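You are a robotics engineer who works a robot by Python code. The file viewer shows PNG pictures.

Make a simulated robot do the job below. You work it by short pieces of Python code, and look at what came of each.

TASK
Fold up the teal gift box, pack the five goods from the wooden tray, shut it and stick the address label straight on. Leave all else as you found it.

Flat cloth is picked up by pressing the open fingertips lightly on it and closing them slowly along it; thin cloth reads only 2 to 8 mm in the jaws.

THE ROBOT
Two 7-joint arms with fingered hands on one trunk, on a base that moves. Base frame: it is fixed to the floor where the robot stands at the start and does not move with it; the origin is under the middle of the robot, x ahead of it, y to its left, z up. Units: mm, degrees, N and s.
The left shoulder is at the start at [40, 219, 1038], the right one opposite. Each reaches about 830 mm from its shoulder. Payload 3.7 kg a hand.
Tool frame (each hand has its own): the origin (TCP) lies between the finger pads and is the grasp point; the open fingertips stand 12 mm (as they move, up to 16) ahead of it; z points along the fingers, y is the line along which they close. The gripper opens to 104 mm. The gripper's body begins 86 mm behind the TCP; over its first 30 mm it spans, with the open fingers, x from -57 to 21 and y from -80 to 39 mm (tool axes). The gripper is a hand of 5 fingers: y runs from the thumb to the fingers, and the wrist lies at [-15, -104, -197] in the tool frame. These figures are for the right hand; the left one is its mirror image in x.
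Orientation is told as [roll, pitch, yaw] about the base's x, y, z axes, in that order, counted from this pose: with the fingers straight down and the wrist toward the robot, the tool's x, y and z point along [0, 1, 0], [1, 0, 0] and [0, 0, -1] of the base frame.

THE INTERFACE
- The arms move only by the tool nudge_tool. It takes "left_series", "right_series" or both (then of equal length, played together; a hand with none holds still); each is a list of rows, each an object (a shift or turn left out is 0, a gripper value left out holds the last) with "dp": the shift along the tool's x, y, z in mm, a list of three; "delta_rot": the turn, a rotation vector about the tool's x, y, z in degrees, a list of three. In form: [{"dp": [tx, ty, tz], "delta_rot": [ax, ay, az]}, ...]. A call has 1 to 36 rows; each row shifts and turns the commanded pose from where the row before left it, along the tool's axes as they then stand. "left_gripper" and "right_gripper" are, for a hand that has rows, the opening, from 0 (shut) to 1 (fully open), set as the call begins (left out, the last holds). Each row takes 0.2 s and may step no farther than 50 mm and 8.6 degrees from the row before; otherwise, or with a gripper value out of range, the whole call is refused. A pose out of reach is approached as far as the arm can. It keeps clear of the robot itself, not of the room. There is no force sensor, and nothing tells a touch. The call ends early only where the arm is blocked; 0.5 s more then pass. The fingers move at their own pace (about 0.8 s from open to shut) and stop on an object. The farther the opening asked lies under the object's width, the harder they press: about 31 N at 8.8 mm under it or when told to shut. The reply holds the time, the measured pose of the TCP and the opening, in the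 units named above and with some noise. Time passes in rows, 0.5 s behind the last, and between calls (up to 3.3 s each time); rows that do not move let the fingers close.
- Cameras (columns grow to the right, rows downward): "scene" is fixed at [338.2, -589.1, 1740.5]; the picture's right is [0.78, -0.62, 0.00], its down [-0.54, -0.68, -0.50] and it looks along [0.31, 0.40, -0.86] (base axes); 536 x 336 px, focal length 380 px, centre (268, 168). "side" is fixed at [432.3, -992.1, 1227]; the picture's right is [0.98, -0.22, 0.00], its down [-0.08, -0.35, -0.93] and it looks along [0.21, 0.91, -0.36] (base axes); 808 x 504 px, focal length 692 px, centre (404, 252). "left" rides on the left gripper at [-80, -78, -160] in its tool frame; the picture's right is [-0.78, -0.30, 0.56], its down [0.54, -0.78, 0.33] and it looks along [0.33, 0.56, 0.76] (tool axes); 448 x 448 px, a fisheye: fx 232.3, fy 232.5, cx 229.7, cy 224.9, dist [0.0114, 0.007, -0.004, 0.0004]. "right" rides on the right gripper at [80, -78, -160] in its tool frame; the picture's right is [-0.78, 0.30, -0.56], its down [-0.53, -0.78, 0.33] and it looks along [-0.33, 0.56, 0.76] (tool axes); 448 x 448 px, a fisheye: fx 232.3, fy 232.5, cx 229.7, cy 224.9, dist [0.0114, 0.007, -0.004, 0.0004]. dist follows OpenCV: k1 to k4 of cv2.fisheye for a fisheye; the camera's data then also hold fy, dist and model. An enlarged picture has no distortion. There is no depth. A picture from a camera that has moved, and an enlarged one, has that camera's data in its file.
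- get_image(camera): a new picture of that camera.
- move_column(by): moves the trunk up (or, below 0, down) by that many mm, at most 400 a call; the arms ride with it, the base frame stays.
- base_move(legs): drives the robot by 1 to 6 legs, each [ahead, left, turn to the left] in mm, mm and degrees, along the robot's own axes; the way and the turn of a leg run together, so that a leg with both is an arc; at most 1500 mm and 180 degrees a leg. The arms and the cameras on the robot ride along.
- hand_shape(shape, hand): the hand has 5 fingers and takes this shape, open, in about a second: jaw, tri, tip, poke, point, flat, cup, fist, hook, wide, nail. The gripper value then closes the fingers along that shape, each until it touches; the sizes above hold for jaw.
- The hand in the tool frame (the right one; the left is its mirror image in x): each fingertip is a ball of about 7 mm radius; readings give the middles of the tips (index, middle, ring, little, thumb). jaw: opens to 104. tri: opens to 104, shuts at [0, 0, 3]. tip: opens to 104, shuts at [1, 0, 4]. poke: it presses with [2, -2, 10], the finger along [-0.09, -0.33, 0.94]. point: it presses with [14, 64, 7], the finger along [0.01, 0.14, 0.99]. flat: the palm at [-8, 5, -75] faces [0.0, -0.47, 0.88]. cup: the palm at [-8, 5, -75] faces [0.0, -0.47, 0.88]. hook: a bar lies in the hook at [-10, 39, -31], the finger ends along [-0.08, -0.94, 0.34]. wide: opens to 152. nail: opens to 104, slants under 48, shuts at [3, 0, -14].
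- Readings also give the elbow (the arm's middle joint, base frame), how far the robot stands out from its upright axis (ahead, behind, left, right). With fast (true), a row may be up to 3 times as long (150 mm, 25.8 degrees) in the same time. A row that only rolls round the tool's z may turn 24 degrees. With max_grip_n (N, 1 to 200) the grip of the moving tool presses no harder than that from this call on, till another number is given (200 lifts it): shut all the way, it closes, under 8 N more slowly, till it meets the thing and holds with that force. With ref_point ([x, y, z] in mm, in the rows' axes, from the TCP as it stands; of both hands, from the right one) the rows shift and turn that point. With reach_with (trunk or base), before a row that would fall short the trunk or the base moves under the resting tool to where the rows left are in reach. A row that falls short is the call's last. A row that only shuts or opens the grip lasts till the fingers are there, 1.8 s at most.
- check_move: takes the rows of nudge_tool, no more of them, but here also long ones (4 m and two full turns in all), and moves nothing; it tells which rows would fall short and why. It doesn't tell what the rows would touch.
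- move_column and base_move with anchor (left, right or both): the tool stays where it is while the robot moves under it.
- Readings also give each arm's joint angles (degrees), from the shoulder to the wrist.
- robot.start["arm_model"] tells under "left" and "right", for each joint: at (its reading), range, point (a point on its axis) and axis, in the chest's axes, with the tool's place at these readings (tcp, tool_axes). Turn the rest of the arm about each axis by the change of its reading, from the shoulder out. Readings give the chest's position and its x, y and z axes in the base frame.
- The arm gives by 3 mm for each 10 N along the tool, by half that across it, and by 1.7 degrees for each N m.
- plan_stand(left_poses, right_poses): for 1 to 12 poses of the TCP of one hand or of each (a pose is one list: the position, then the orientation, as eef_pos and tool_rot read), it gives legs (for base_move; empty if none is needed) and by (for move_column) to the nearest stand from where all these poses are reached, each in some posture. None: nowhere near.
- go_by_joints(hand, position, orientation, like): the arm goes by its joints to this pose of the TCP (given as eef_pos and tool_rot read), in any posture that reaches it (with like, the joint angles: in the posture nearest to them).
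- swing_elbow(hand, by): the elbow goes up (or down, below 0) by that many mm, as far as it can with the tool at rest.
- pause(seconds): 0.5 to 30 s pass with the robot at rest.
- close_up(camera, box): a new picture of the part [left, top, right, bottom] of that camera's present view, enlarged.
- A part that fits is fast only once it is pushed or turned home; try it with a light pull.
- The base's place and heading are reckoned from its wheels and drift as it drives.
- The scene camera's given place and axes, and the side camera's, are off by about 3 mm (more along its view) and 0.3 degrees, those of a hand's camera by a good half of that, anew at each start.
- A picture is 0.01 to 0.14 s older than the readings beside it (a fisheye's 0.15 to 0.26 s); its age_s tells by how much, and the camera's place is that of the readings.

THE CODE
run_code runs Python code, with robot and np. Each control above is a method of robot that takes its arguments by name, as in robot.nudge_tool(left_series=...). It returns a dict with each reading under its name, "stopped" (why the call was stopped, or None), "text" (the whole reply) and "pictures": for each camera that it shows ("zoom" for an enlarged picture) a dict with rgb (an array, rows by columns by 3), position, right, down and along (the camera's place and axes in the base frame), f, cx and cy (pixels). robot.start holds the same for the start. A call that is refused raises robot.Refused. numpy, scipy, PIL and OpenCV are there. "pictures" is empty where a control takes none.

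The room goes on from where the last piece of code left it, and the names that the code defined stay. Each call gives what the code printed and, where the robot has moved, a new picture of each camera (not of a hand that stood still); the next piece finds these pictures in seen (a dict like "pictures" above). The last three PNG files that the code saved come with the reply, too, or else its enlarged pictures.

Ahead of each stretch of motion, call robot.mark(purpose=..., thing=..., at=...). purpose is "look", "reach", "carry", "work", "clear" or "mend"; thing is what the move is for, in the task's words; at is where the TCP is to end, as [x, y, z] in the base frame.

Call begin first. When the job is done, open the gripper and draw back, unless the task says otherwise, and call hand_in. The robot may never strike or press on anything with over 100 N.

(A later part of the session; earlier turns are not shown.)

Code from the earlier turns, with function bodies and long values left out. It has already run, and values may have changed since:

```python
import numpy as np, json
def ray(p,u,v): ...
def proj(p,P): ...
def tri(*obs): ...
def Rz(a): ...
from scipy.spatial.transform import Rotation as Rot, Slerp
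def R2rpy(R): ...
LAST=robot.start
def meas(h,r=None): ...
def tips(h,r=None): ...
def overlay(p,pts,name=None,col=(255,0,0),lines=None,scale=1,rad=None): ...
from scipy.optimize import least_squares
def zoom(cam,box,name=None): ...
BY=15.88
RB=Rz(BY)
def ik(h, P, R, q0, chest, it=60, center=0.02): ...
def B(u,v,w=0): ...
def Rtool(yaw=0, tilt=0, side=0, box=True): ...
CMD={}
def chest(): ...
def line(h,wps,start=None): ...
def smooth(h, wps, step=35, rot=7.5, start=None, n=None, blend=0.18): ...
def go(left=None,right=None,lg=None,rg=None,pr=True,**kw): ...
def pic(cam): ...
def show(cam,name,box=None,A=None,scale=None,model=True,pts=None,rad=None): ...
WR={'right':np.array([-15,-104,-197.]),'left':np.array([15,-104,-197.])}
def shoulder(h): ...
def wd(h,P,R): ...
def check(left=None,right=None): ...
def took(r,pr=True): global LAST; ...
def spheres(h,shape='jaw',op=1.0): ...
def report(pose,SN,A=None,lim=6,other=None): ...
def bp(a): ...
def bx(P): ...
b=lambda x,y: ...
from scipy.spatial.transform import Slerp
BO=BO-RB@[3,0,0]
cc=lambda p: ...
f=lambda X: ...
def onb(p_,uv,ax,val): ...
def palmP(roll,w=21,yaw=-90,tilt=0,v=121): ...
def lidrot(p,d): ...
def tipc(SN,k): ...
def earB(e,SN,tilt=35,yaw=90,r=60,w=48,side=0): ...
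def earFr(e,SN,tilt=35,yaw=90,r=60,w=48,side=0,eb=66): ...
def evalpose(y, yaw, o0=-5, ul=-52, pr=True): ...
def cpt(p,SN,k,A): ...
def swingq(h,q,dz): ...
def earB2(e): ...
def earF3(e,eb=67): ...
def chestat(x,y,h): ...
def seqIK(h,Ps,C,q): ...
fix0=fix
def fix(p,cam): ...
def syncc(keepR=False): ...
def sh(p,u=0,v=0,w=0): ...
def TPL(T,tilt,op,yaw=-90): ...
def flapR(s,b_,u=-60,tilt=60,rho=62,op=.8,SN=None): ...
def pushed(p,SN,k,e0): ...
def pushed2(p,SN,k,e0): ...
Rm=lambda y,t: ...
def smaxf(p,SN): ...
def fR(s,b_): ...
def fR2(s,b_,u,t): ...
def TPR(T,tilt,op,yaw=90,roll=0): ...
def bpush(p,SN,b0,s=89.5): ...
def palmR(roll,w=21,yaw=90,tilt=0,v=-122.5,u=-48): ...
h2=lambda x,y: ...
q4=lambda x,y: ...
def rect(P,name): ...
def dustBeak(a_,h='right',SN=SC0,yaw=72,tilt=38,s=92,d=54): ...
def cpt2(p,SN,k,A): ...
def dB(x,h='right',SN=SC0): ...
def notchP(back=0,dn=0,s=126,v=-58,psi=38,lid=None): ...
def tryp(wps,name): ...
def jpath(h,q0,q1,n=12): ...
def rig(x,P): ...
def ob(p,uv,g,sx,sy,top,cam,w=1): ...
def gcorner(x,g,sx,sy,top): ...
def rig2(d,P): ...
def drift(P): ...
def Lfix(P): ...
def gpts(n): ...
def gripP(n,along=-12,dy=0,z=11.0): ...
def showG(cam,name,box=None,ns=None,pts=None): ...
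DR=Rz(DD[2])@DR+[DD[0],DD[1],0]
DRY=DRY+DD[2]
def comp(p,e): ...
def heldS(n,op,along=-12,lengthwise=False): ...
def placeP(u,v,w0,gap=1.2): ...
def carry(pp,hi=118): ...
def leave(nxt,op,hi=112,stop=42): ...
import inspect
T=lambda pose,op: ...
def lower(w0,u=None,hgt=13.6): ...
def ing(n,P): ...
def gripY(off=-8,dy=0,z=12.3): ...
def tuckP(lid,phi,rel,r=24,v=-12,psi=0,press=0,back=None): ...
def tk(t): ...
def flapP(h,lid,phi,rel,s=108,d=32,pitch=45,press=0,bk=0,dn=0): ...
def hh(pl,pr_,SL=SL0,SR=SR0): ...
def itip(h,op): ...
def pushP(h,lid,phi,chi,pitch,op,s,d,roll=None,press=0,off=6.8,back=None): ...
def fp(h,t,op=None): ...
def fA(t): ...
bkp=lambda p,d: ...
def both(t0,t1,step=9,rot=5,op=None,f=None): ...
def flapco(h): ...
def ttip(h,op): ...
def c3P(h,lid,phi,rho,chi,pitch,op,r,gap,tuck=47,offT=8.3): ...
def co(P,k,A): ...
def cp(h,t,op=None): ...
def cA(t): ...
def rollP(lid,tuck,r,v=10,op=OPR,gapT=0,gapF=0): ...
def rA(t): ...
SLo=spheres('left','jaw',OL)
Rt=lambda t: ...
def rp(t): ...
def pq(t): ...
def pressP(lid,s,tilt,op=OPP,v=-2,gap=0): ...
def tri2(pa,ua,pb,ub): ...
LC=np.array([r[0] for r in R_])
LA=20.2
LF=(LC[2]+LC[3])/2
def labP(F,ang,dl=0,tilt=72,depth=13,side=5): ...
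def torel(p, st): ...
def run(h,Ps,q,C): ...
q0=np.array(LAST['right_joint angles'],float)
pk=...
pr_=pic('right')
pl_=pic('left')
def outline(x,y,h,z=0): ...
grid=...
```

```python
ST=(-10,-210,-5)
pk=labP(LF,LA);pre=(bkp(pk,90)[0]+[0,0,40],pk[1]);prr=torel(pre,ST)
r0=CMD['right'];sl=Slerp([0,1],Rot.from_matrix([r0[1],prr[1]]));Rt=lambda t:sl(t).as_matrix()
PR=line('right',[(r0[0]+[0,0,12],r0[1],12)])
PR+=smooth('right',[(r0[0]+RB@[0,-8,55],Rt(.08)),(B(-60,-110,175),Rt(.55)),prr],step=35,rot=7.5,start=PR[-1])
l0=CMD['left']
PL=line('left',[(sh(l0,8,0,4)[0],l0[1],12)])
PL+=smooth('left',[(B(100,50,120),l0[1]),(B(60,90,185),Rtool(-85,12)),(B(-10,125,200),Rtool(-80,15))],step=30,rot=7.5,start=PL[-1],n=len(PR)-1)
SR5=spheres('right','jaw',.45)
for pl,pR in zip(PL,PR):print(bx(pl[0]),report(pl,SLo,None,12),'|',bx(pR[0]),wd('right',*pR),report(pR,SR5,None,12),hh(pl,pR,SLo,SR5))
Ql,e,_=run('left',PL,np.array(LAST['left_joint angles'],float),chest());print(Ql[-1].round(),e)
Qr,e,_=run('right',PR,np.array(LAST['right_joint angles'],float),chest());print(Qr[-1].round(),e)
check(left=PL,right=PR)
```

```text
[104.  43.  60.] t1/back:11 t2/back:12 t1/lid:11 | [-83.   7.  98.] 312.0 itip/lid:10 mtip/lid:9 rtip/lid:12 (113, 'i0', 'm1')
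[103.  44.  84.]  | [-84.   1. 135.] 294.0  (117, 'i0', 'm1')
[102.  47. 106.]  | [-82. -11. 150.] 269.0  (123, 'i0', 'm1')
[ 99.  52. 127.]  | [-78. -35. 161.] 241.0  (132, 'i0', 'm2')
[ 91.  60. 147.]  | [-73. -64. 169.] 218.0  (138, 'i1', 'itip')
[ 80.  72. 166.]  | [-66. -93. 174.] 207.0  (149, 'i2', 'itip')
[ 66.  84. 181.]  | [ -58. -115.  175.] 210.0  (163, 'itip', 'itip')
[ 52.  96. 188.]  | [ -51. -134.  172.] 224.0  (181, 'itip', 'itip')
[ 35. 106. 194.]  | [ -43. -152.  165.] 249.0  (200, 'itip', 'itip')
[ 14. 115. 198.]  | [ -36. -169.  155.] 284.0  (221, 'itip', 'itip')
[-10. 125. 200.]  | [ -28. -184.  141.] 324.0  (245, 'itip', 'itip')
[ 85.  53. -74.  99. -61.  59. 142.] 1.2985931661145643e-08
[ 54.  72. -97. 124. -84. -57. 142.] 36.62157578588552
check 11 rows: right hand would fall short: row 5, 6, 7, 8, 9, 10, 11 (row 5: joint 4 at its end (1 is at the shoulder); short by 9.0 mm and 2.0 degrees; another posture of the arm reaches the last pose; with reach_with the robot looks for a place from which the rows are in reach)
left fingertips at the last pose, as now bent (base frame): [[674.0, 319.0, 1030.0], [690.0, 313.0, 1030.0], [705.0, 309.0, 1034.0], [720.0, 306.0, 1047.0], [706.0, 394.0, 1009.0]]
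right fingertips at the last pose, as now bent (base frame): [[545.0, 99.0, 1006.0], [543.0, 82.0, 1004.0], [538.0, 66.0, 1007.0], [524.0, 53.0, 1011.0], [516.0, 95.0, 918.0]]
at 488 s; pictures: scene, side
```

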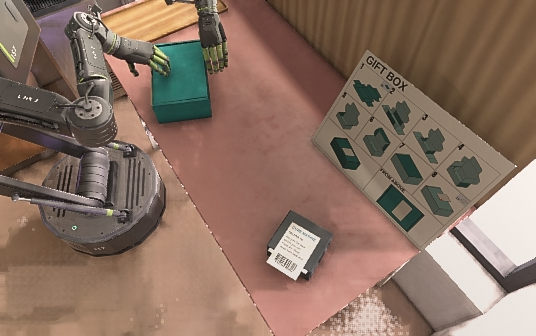

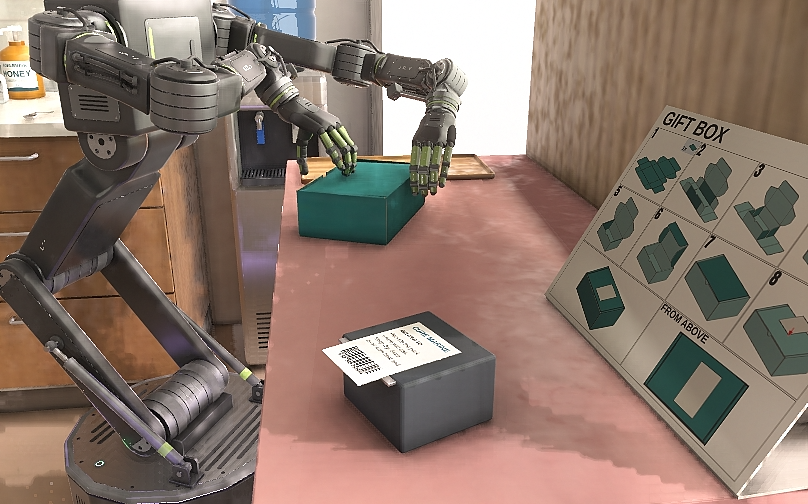

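```python
pre=(bkp(pk,75)[0]+[0,0,25],pk[1]);prr=torel(pre,ST)
sl=Slerp([0,1],Rot.from_matrix([r0[1],prr[1]]));Rt=lambda t:sl(t).as_matrix()
PR=line('right',[(r0[0]+[0,0,12],r0[1],12)])
PR+=smooth('right',[(B(-68,-6,128),Rt(.1)),(B(-14,-95,146),Rt(.55)),prr],step=35,rot=7.5,start=PR[-1])
PL=line('left',[(sh(l0,8,0,4)[0],l0[1],12)])
PL+=smooth('left',[(B(102,52,120),l0[1]),(B(75,95,180),Rtool(-85,12)),(B(20,130,195),Rtool(-85,15))],step=30,rot=7.5,start=PL[-1],n=len(PR)-1)
for pl,pR in zip(PL,PR):print(bx(pl[0]),report(pl,SLo,None,12),'|',bx(pR[0]),wd('right',*pR),report(pR,SR5,None,14),hh(pl,pR,SLo,SR5))
ok=check(left=PL,right=PR)
bad=[1 for p in PR[1:] if any(int(s.split(':')[1])<9 for s in report(p,SR5,None,14).split())]
if ok and not bad:
    robot.mark(purpose='clear',thing='shut gift box',at=[float(x) for x in prr[0]])
    go(left=PL,right=PR,rg=0.45)
    p1=show('side','a.png',[285,140,445,250],model=False);p3=show('scene','c.png',[135,25,235,130],model=False)
```

```text
[104.  43.  60.] t1/back:11 t2/back:12 t1/lid:11 | [-83.   7.  98.] 312.0 itip/lid:10 mtip/lid:9 rtip/lid:12 (113, 'i0', 'm1')
[105.  45.  82.]  | [-69.  -4. 127.] 297.0  (108, 'i0', 'm1')
[104.  48. 102.]  | [-57. -22. 135.] 279.0  (108, 'i0', 'm1')
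[102.  52. 121.]  | [-44. -43. 140.] 265.0  (107, 'i1', 'itip')
[ 97.  60. 140.]  | [-31. -65. 144.] 258.0  (108, 'i2', 'itip')
[ 90.  71. 158.]  | [-20. -85. 146.] 259.0  (118, 'itip', 'itip')
[ 82.  85. 173.]  | [ -10. -103.  146.] 266.0  (137, 'itip', 'itip')
[ 73.  98. 182.]  | [  -6. -121.  143.] 278.0  (163, 'itip', 'itip')
[ 59. 109. 188.]  | [  -6. -140.  138.] 295.0  (190, 'itip', 'itip')
[ 41. 120. 193.]  | [ -10. -160.  131.] 317.0  (219, 'itip', 'itip')
[ 20. 130. 195.]  | [ -15. -178.  121.] 345.0  (248, 'itip', 'itip')
check 11 rows: ok
t 491.2 stopped None base [220.9, 495.9, -30.6] chest z 1141.4
left box [ 19.4 130.5 194.3] w 71.0 q [ 81.  47. -68.  88. -60.  68. 133.] elbow [ 670.  735. 1111.] err [-0.6  0.5 -0.7] 0.4
   tips [[16.7, 88.6, 201.0], [34.6, 90.0, 201.0], [49.9, 92.8, 204.7], [64.6, 95.7, 218.5], [16.1, 169.9, 180.7]]
right box [ -15.1 -180.   120.6] w 47.7 q [ 54.  67. -99. 118. -85. -59. 143.] elbow [  94.  -17. 1056.] err [ 0.1 -1.8 -0.8] 0.1
   tips [[-4.8, -169.5, 148.9], [1.6, -184.5, 148.3], [4.6, -200.5, 150.7], [0.3, -218.9, 155.7], [-21.2, -182.6, 89.7]]
at 491 s; pictures: scene, right, left, side, a.png, c.png
```

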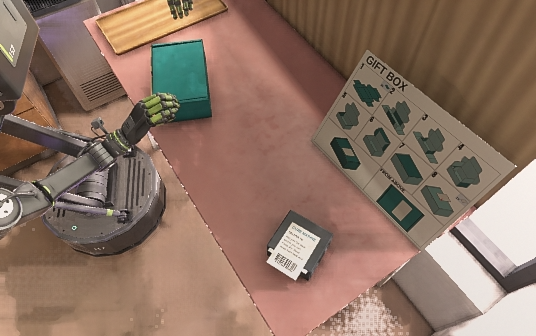

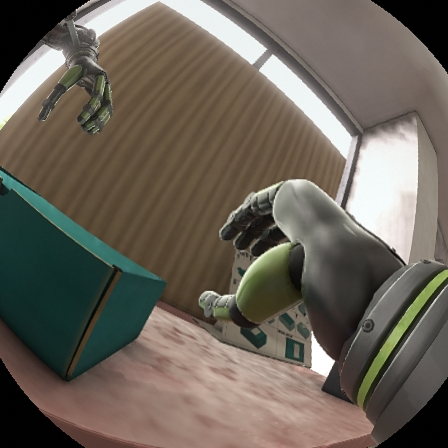

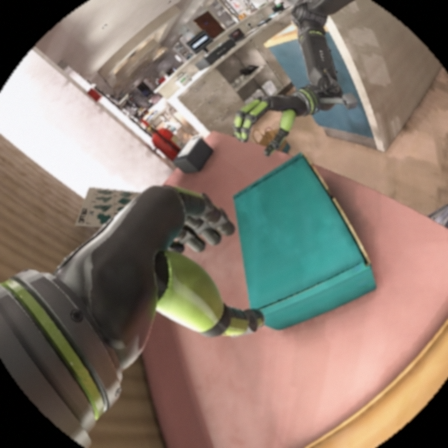

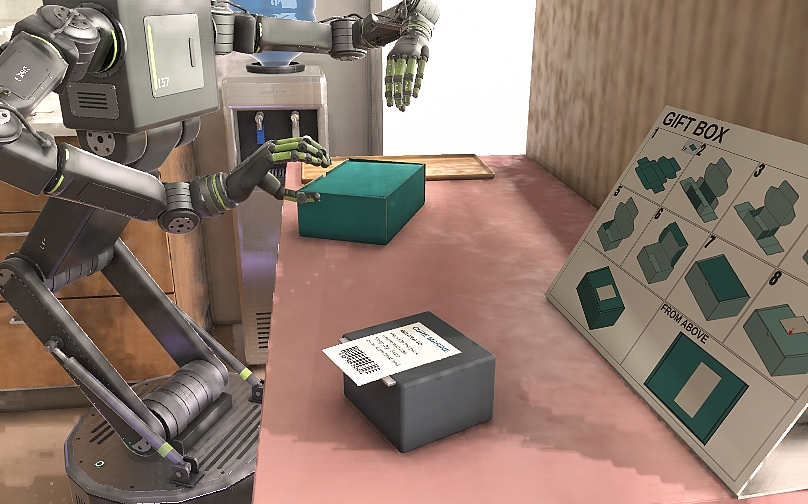

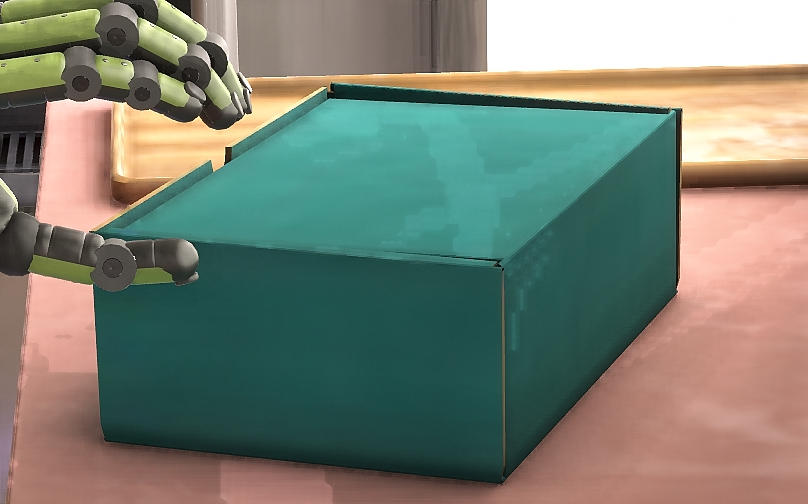

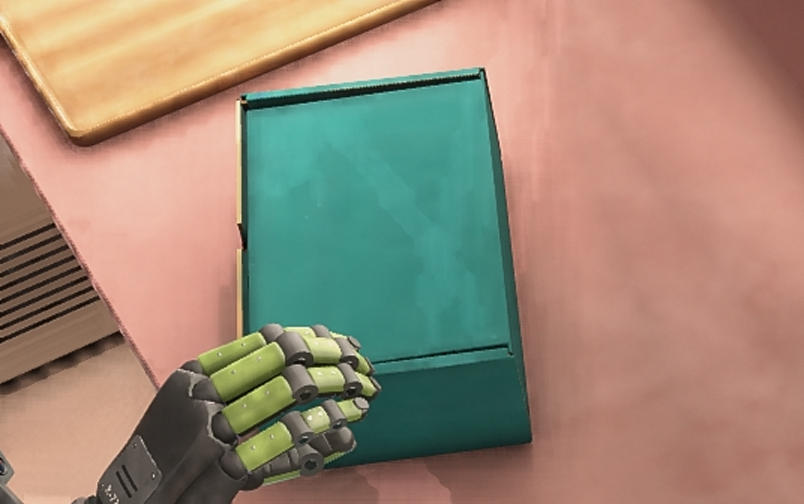

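```python
def leg(st):
    x,y,h=LAST['robot x, y, heading'];d=st[2]-h;k=np.sinc(np.radians(d)/2/np.pi)
    v=Rz(-(h+d/2))@[st[0]-x,st[1]-y,0]/k;return [float(v[0]),float(v[1]),float(d)]
def sweep(lg,P,n=7):
    x,y,h=LAST['robot x, y, heading'];out=[]
    for f in np.linspace(0,1,n):
        d=lg[2]*f;k=np.sinc(np.radians(d)/2/np.pi);c=np.array([x,y,0])+Rz(h+d/2)@[lg[0]*f*k,lg[1]*f*k,0]
        out.append(np.r_[c[:2],(c+Rz(d)@(P-[x,y,0]))].round())
    return np.array(out)
lg=leg(ST);print(lg);print(sweep(lg,meas('right')[0]));print(sweep(lg,meas('left')[0])[:,2:])
BOX_W=(BO.copy(),BY);DR0=(DR.copy(),DRY)
def ride(r,old):
    x,y,h=r['robot x, y, heading'];Rm=Rz(h-old[2])
    for k in('left','right'):CMD[k]=(Rm@(CMD[k][0]-[old[0],old[1],0])+[x,y,0],Rm@CMD[k][1])
robot.mark(purpose='reach',thing='address label on its dispenser',at=[float(x) for x in pk[0]])
old=list(LAST['robot x, y, heading'])
r=robot.base_move(legs=[lg]);ride(r,old);took(r)
syncc(True)
tp=np.vstack([tips('left'),tips('right')])
ps=pic('scene');print(proj(ps,tp).round())
def showL(cam,name,box=None,C=None,pts=None):
    p=zoom(cam,box) if box else pic(cam);sc=2 if p['rgb'].shape[1]<500 else 1.5 if p['rgb'].shape[1]<600 else 1
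    C=LC if C is None else C
    overlay(p,pts,name,lines=[np.vstack([C,C[:1]])],scale=sc,rad=7);return p
p1=showL('scene','a.png',[190,200,350,330],pts=tp);p2=showL('side','b.png',[200,230,520,460],pts=tp);p3=showL('right','c.png',None,pts=tp)
```

```text
[-4.090299674345598, -748.9071317053326, 25.6]
[[ 221.  496.  540.   92.  944.]
 [ 161.  387.  510.    7.  944.]
 [ 109.  273.  485.  -79.  944.]
 [  66.  156.  467. -167.  944.]
 [  32.   36.  456. -257.  944.]
 [   6.  -86.  451. -346.  944.]
 [ -10. -210.  453. -436.  944.]]
[[ 721.  347. 1017.]
 [ 670.  275. 1017.]
 [ 625.  200. 1017.]
 [ 586.  121. 1017.]
 [ 553.   40. 1017.]
 [ 526.  -43. 1017.]
 [ 505. -128. 1017.]]
t 495.6 stopped None base [-9.3, -209.5, -3.8] chest z 1138.8
left box [  54.7 -374.1  194.4] w 71.0 q [ 81.  48. -68.  88. -60.  67. 132.] elbow [ 285.  218. 1110.] err [ 0.1  6.6 -0.6] 0.1
   tips [[71.1, -412.8, 201.3], [86.4, -403.5, 201.3], [98.8, -394.1, 205.1], [110.6, -384.8, 219.0], [34.1, -340.5, 180.6]]
right box [ 162.  -666.6  121.1] w 47.7 q [ 54.  67. -99. 118. -85. -59. 142.] elbow [ 117. -718. 1058.] err [-0.1  5.1 -0.3] 0.1
   tips [[166.4, -652.6, 149.4], [179.0, -663.1, 148.8], [188.8, -676.0, 151.2], [193.3, -694.4, 156.2], [157.7, -671.7, 90.2]]
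left cmd-meas [ 0.1 -2.  -0.4] cmd-old [ 0.2  4.6 -1. ] rot [0. 0. 0.]
right cmd-meas [ 1.6 -1.  -1.6] cmd-old [ 1.5  4.1 -1.8] rot [0. 0. 0.]
[[205. 162.]
 [212. 158.]
 [217. 153.]
 [221. 145.]
 [189. 143.]
 [263. 270.]
 [270. 274.]
 [276. 279.]
 [280. 288.]
 [261. 287.]]
at 496 s; pictures: scene, right, left, side, a.png, b.png, c.png
```

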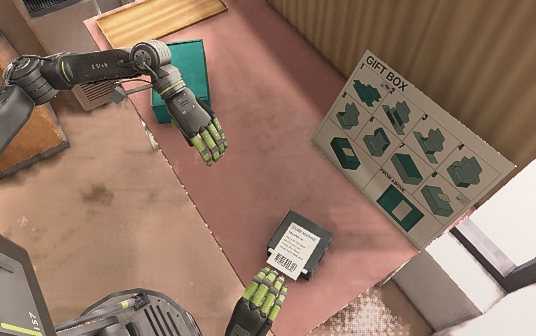

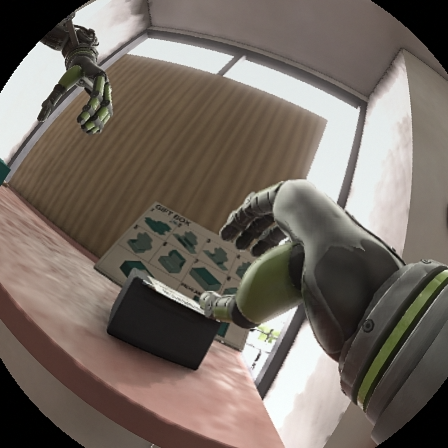

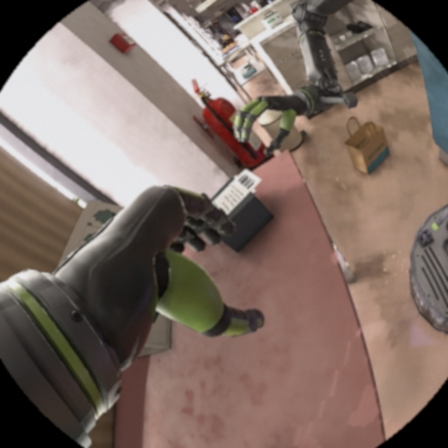

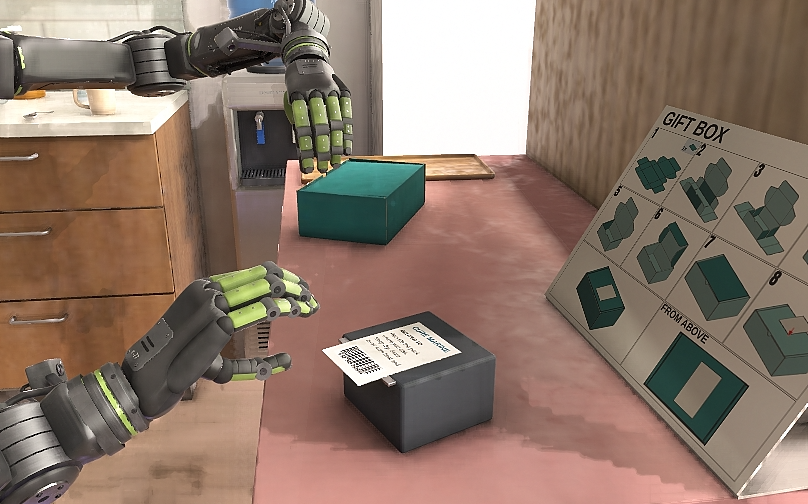

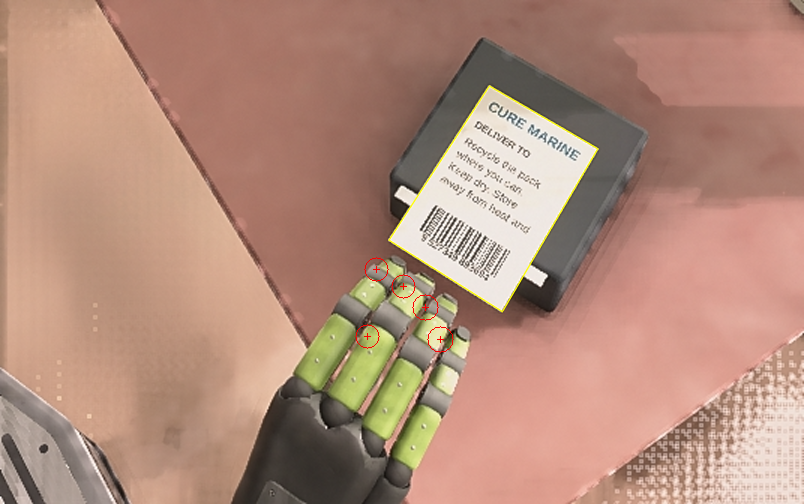

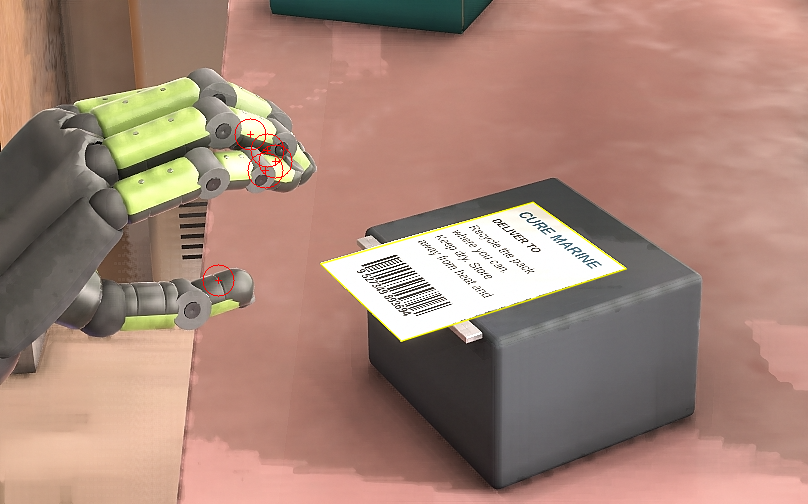

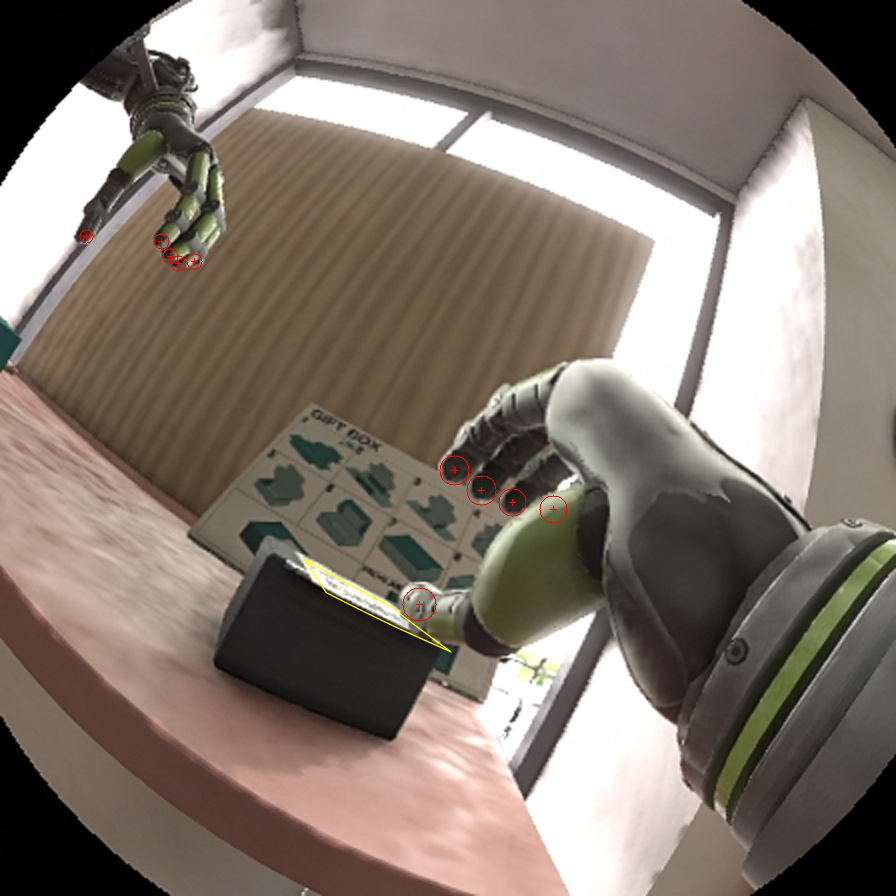

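```python
p1=showL('left','a.png',[205,150,285,230],pts=None)
p2=showL('right','b.png',[110,245,240,375],pts=tips('right'))
p3=showL('scene','c.png',[180,125,250,175],pts=tips('left'))
print(p1.get('age_s'),LAST['pictures']['left'].get('age_s'))
```

```text
Traceback (most recent call last):
  File "code298", line 5, in <module>
    print(p1.get('age_s'),LAST['pictures']['left'].get('age_s'))
                          ~~~~~~~~~~~~~~~~^^^^^^^^
KeyError: 'left'
at 496 s; pictures: a.png, b.png, c.png
```

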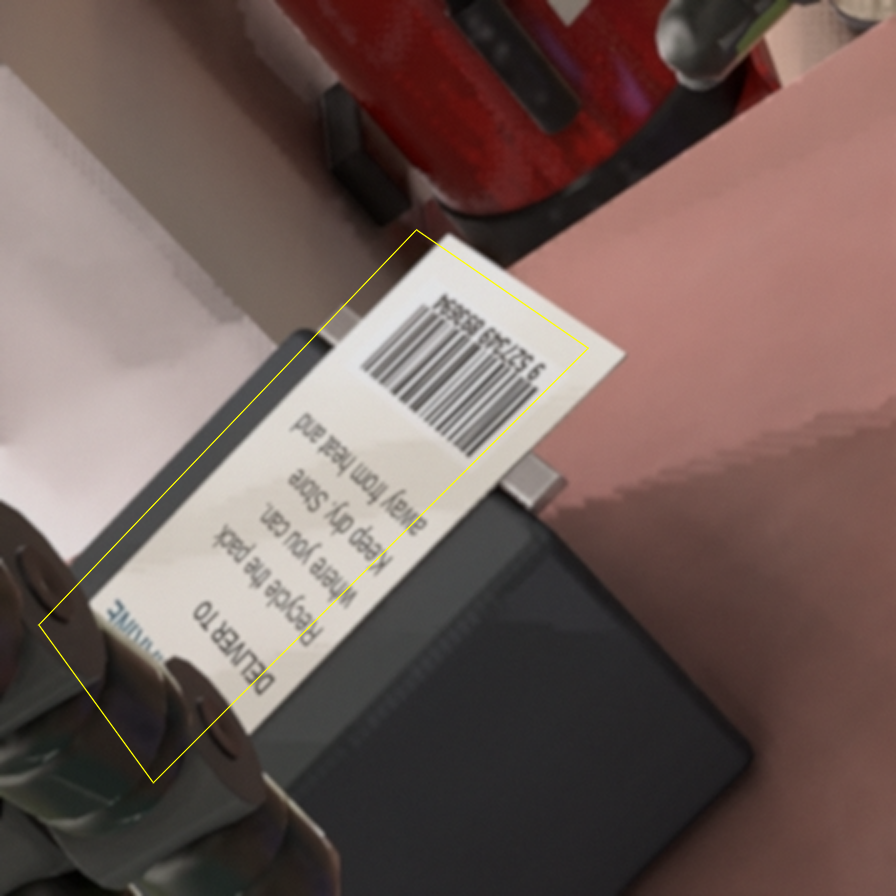

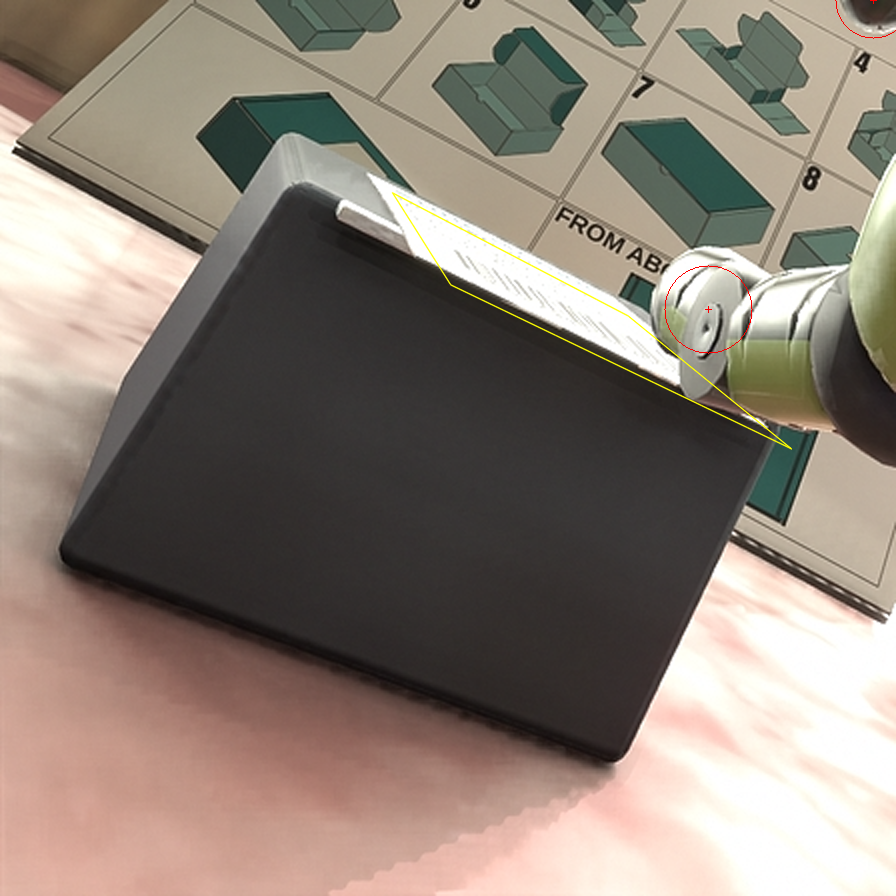

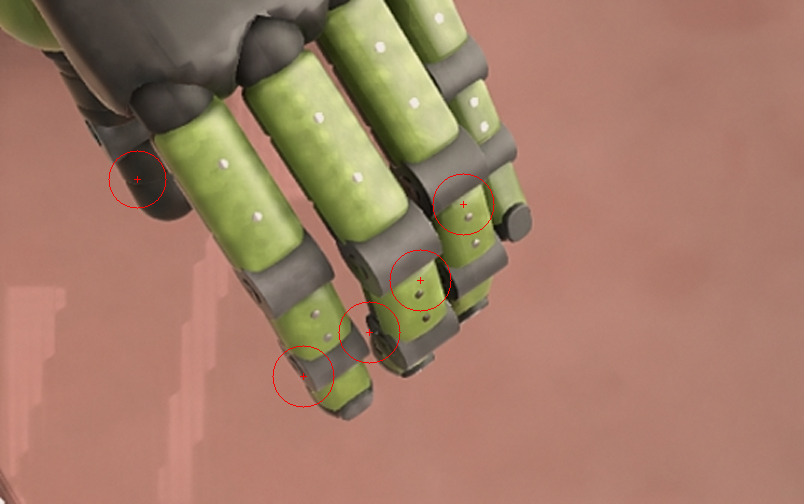

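```python
barL=np.array([518.5,-362.4,894.4])
obs=[(p1,b(449,233),LC[2]),(p1,b(626,354),LC[3]),(p1,b(566,480),barL),(p2,b(416,254),LC[3]),(p2,b(368,174),LC[0]),(p2,b(338,200),barL)]
for p,uv,P in obs:
    o,d=ray(p,*uv);print((o+d*((P[2]-o[2])/d[2])-P).round(1),np.cross(d,P-o).round(1))
print(tri((p1,*b(626,354)),(p2,*b(416,254))),LC[3]);print(tri((p1,*b(566,480)),(p2,*b(338,200))),barL)
def resd(x):
    out=[]
    for p,uv,P in obs:
        Q=Rz(x[2])@(P-LF)+LF+[x[0],x[1],x[3]];o,d=ray(p,*uv);out+=list(np.cross(d,Q-o))
    return np.r_[out,x[2]*1.0,x[3]*.7]
s=least_squares(resd,[0,0,0,0]);print(s.x.round(2),np.linalg.norm(s.fun[:-2].reshape(-1,3),axis=1).round(1))
DL=s.x
def setdrift(dx,dy,dyaw,about):
    global DR,DRY
    c=np.array([600,200,0.]);ab=np.array([about[0],about[1],0.])
    DR=Rz(dyaw)@(c+DR0[0]-ab)+ab+[dx,dy,0]-c;DRY=DR0[1]+dyaw
setdrift(DL[0],DL[1],DL[2],LF)
LC2=(LC-LF)@Rz(DL[2]).T+LF+[DL[0],DL[1],0]
tp=np.vstack([tips('left'),tips('right')])
q1=showL('scene','a.png',[235,225,335,310],C=LC2,pts=tp);q2=showL('side','b.png',[230,260,420,400],C=LC2,pts=tp);q3=showL('scene','c.png',[180,125,250,175],C=LC2,pts=tp)
```

```text
[-6.8  9.3  0. ] [-4.6 -3.3  4. ]
[-6.3  8.7  0. ] [-4.9 -3.5  3.7]
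[-7.5 10.5  0. ] [-6.1 -4.3  3.8]
[17.  10.8  0. ] [-1.1  1.7 -7.9]
[17.5 12.   0. ] [-0.8  1.2 -7.9]
[19.5 14.6  0. ] [-1.3  1.8 -9.7]
(array([ 493.2, -374.1,  895.8]), [1.4, 1.4]) [ 499.28104685 -381.99217472  894.60868831]
(array([ 511.4, -353. ,  895.6]), [1.7, 1.7]) [ 518.5 -362.4  894.4]
[-6.66  8.45 -0.47  0.85] [1.3 0.8 2.2 2.1 1.2 1.6]
at 496 s; pictures: a.png, b.png, c.png
```

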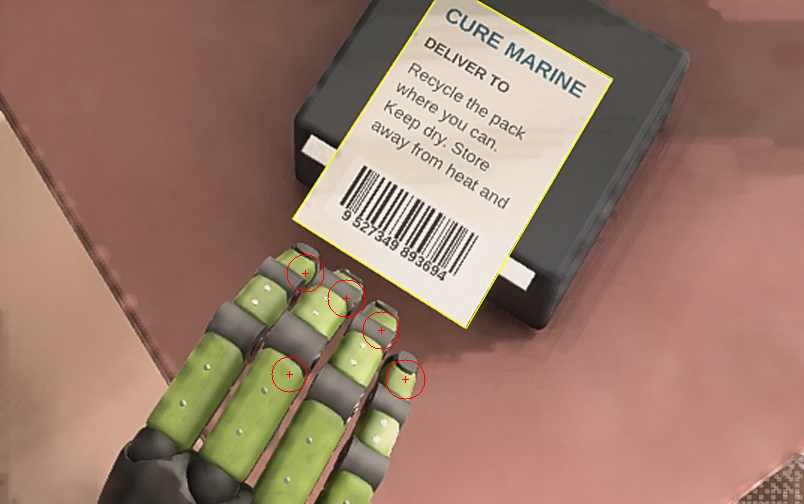

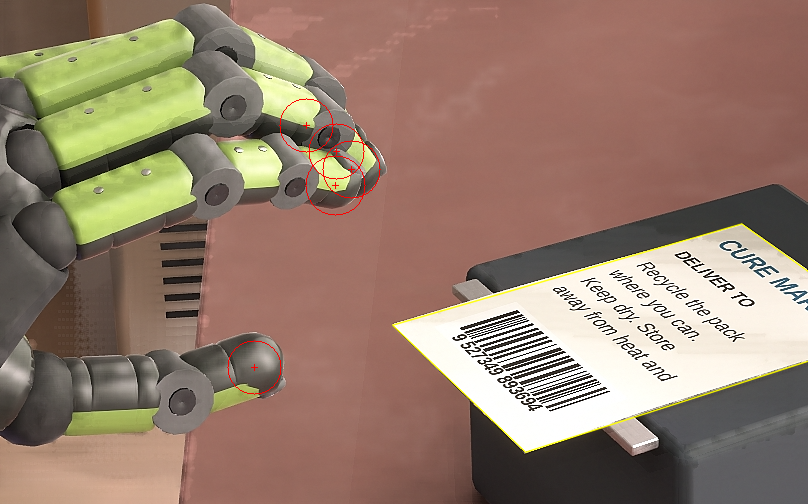

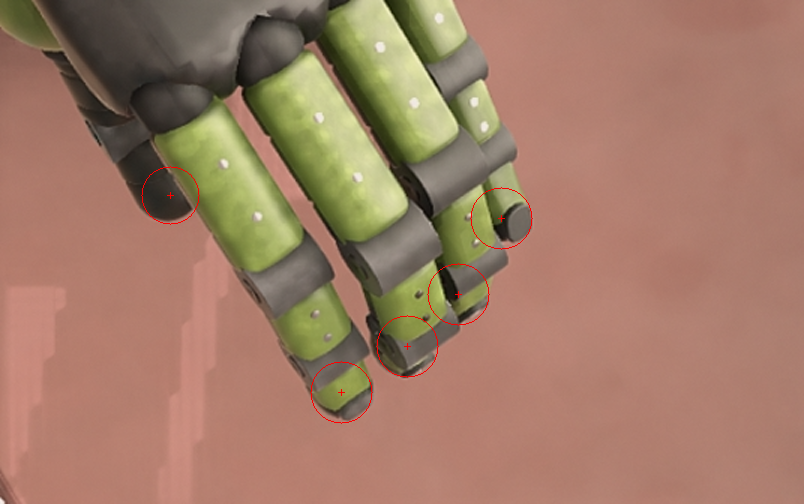

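```python
LF2=LF+[DL[0],DL[1],0.3];LA2=LA+DL[2]
pk=labP(LF2,LA2,depth=13.5,side=4)
e=meas('right')[0]-CMD['right'][0];print(e)
PR=smooth('right',[(bkp(pk,38)[0]+[0,0,2],pk[1]),bkp(pk,12),pk],step=18)
robot.mark(purpose='reach',thing='free end of the address label',at=[float(x) for x in pk[0]])
go(right=PR,rg=0.32)
inL=lambda P:(Rz(-LA2)@(np.array(P)-LF2)).round(1)
print(inL(meas('right')[0]),inL(pk[0]),[inL(t) for t in tips('right')])
q1=showL('scene','a.png',[245,215,345,300],C=LC2,pts=tips('right'));q2=showL('side','b.png',[280,300,440,420],C=LC2,pts=tips('right'));q3=showL('right','c.png',[140,190,300,350],C=LC2,pts=tips('right'))
```

```text
[-0.93907759  1.60715127  1.57577404]
t 497.7 stopped None base [-9.4, -209.4, -3.8] chest z 1138.8
left box [  54.5 -376.4  195.2] w 71.0 q [ 81.  48. -68.  88. -60.  67. 132.] elbow [ 288.  216. 1111.] err [-0.2 -0.3  1.2] 0.1
   tips [[71.0, -415.0, 202.1], [86.2, -405.7, 202.1], [98.7, -396.3, 205.9], [110.4, -387.1, 219.8], [33.9, -342.7, 181.4]]
right box [ 199.7 -623.2   72.8] w 34.1 q [ 52.  55. -97. 103. -84. -60. 144.] elbow [ 159. -686. 1014.] err [-0.7  2.3 -0.7] 0.2
   tips [[203.2, -610.8, 93.8], [215.7, -621.5, 93.8], [225.8, -635.4, 95.9], [229.0, -652.6, 101.6], [197.5, -626.7, 47.6]]
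[11.4  6.   0.4] [10.2  4.   1.1] [array([23. , 11.6, 21.4]), array([23.3, -4.9, 21.4]), array([ 19.5, -21.6,  23.5]), array([  8.7, -35.5,  29.2]), array([  7.3,   5.3, -24.8])]
at 498 s; pictures: scene, right, side, a.png, b.png, c.png
```

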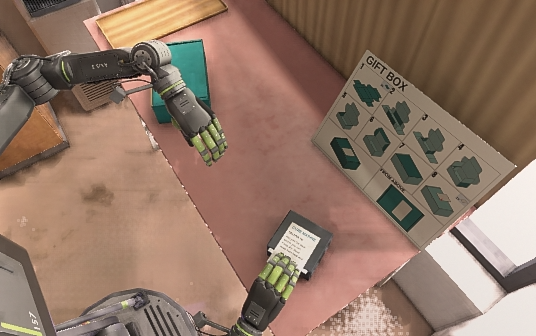

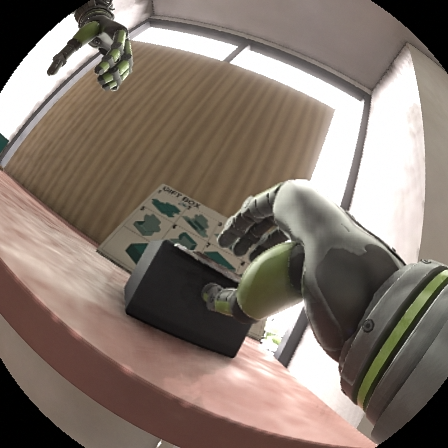

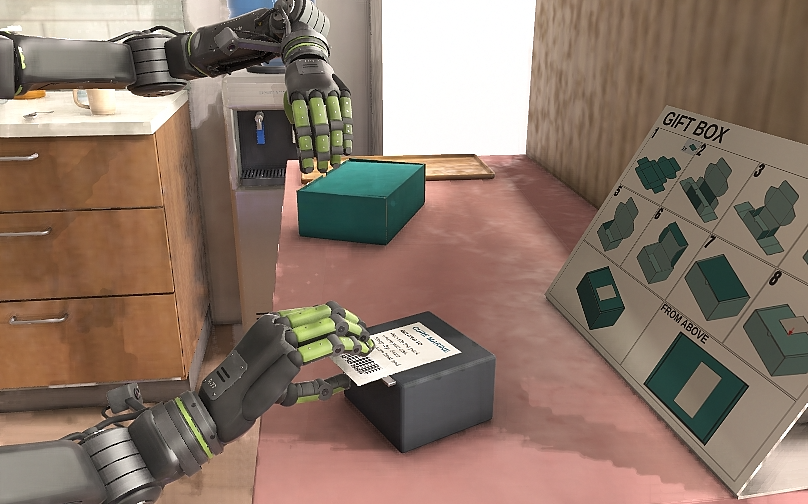

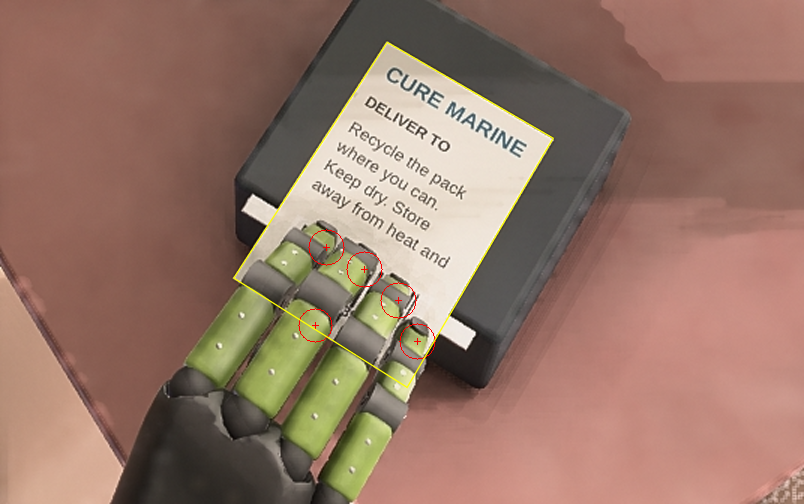

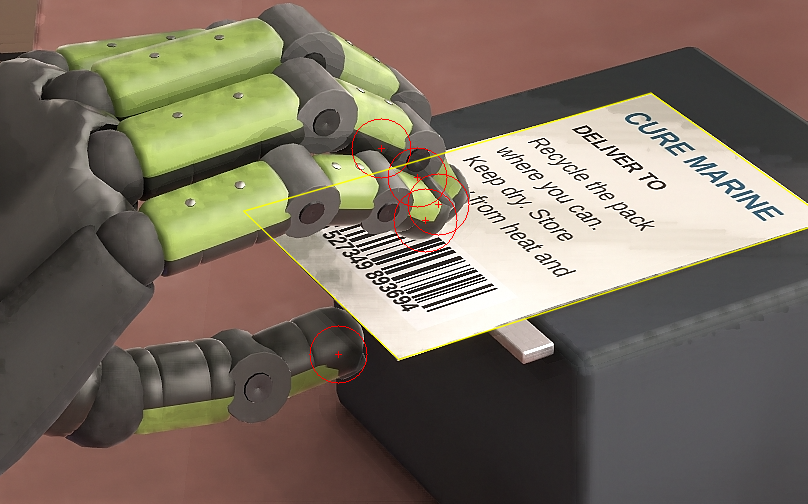

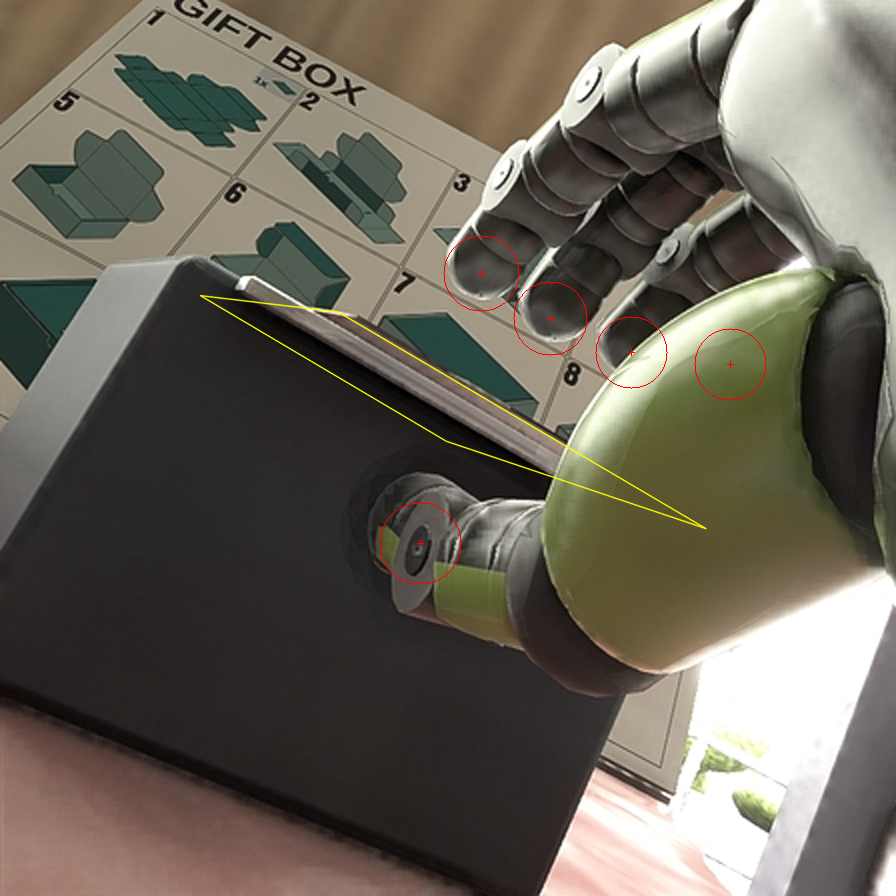

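```python
go(right=[pk],rg=0,max_grip_n=15)
print([inL(t) for t in tips('right')])
q0_=showL('side','a.png',[290,300,490,420],C=LC2)
ax_=Rz(LA2)@[1,0,0]
robot.mark(purpose='work',thing='peel the address label off its dispenser',at=[float(x) for x in pk[0]+[0,0,70]])
go(right=[(pk[0]+[0,0,4]+ax_*.5,pk[1]),(pk[0]+[0,0,9]+ax_*1.2,pk[1]),(pk[0]+[0,0,14]+ax_*2,pk[1])])
print(inL(meas('right')[0]))
q1=showL('scene','c.png',[245,205,345,295],C=LC2);q2=showL('side','b.png',[290,290,510,430],C=LC2)
```

```text
t 499.8 stopped None base [-9.4, -209.4, -3.8] chest z 1138.9
left box [  54.4 -376.3  195.2] w 71.0 q [ 81.  48. -68.  88. -60.  67. 132.] elbow [ 288.  216. 1111.] err [-0.4 -0.2  1.2] 0.1
   tips [[70.8, -415.0, 202.1], [86.1, -405.7, 202.1], [98.5, -396.3, 205.9], [110.3, -387.0, 219.8], [33.8, -342.7, 181.4]]
right box [ 200.2 -622.2   73.8] w 0.0 q [ 52.  55. -97. 103. -84. -60. 144.] elbow [ 159. -686. 1014.] err [-0.2  3.2  0.3] 0.1
   tips [[199.1, -615.6, 77.7], [212.6, -624.7, 78.2], [221.6, -638.6, 78.5], [225.2, -657.6, 80.2], [201.1, -621.3, 66.7]]
[array([16.7, 11.5,  5.3]), array([18.8, -4.7,  5.8]), array([ 14.3, -20.6,   6.1]), array([  2.4, -35.9,   7.8]), array([13.7,  6.1, -5.7])]
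t 500.9 stopped None base [-9.4, -209.4, -3.8] chest z 1138.8
left box [  54.5 -376.4  195.2] w 71.0 q [ 81.  48. -68.  88. -60.  67. 132.] elbow [ 288.  216. 1111.] err [-0.2 -0.3  1.2] 0.1
   tips [[71.0, -415.0, 202.1], [86.2, -405.7, 202.1], [98.7, -396.3, 205.9], [110.4, -387.1, 219.8], [33.9, -342.7, 181.4]]
right box [ 201.8 -623.6   86.4] w 0.0 q [ 53.  56. -96. 106. -83. -58. 143.] elbow [ 155. -686. 1022.] err [ 0.1  0.3 -1.1] 0.2
   tips [[200.9, -615.3, 89.8], [213.7, -627.9, 88.6], [223.0, -642.6, 88.5], [226.9, -659.0, 92.7], [201.8, -623.2, 81.6]]
[12.4  4.1 14. ]
at 501 s; pictures: scene, right, side, a.png, c.png, b.png
```

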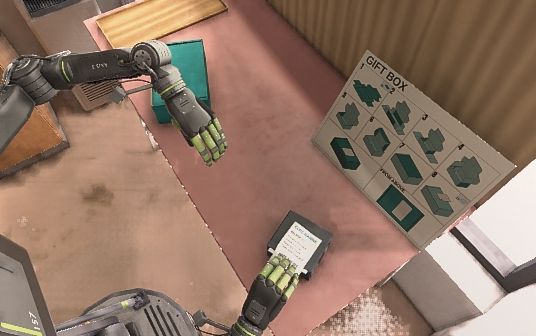

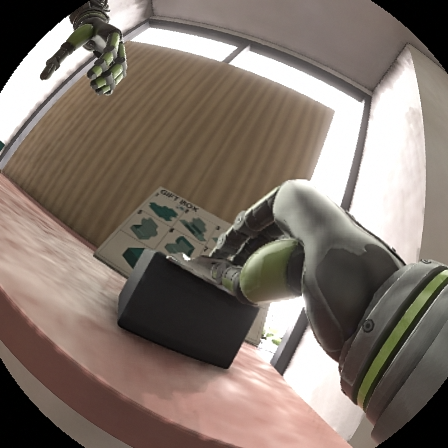

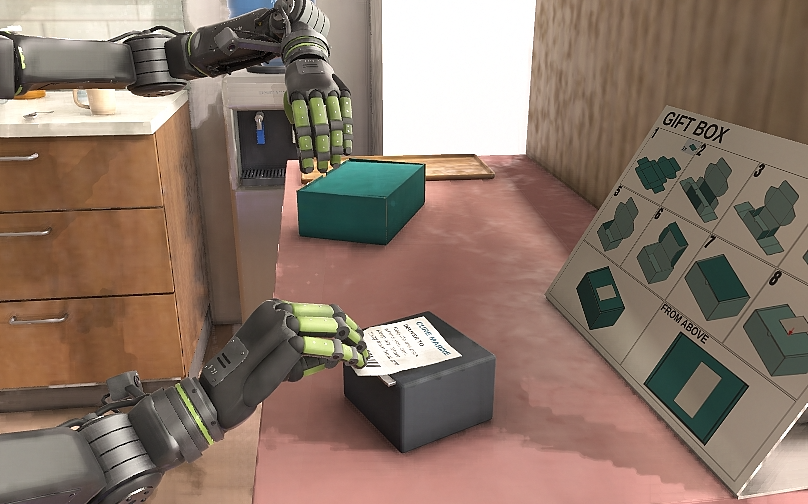

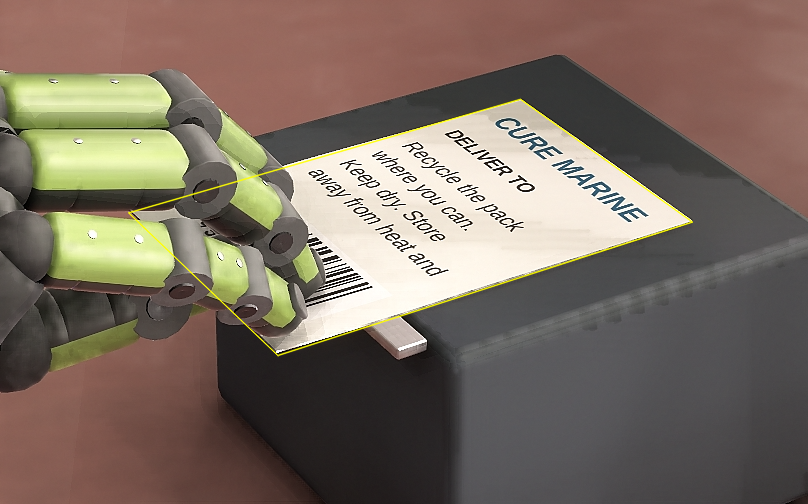

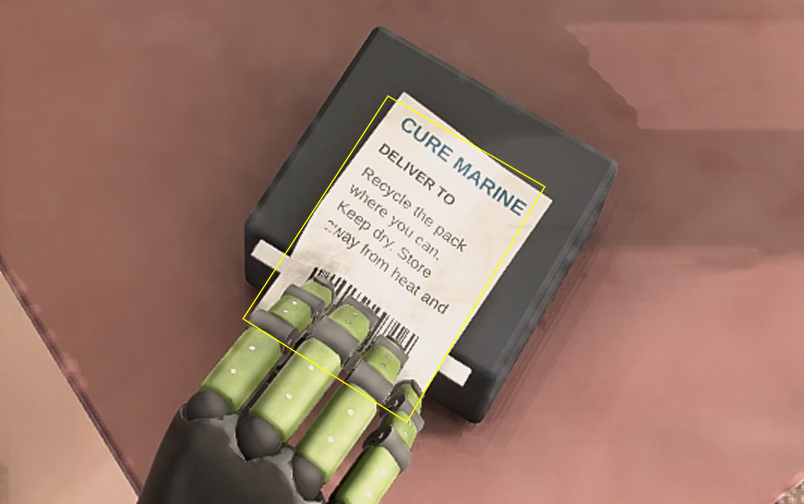

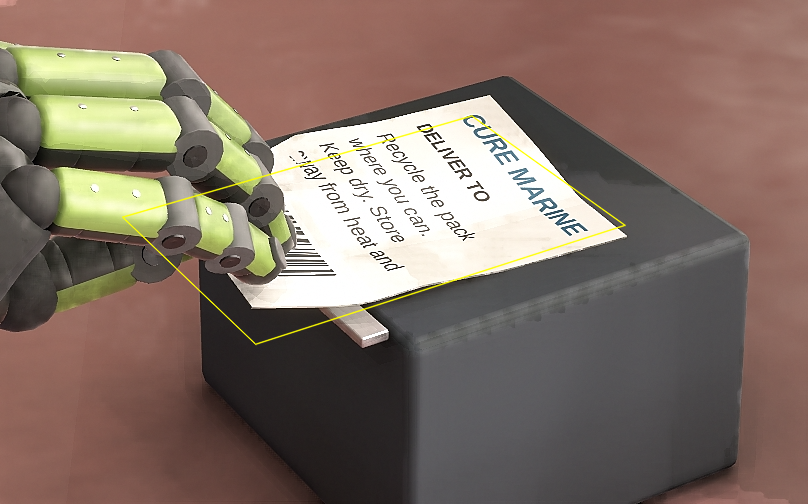

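```python
robot.mark(purpose='carry',thing='address label to the lid of the gift box',at=[float(x) for x in B(-48,-20,100)])
PR=smooth('right',[(pk[0]+[0,0,45]+ax_*4,pk[1]),(pk[0]+[0,0,100]+ax_*4,pk[1])],step=20)
go(right=PR)
q1=zoom('scene',[235,195,355,295],'a.png');q2=zoom('side',[270,220,500,400],'b.png');q3=zoom('left',[170,90,300,220],'c.png')
```

```text
t 502.6 stopped None base [-9.4, -209.4, -3.8] chest z 1140.1
left box [  54.6 -376.5  195.2] w 71.0 q [ 81.  48. -68.  88. -60.  67. 132.] elbow [ 288.  216. 1111.] err [-0.2 -0.3  1.2] 0.1
   tips [[71.0, -415.1, 202.1], [86.3, -405.8, 202.1], [98.7, -396.4, 205.9], [110.5, -387.2, 219.8], [34.0, -342.8, 181.4]]
right box [ 204.4 -621.4  172.7] w 0.0 q [ 62.  62. -93. 117. -70. -52. 134.] elbow [ 147. -707. 1059.] err [ 1.4  1.1 -0.8] 0.3
   tips [[202.9, -613.7, 175.7], [215.2, -624.8, 174.9], [223.7, -640.1, 174.9], [229.6, -656.7, 179.0], [204.4, -620.9, 167.9]]
at 503 s; pictures: scene, right, side, a.png, b.png, c.png
```

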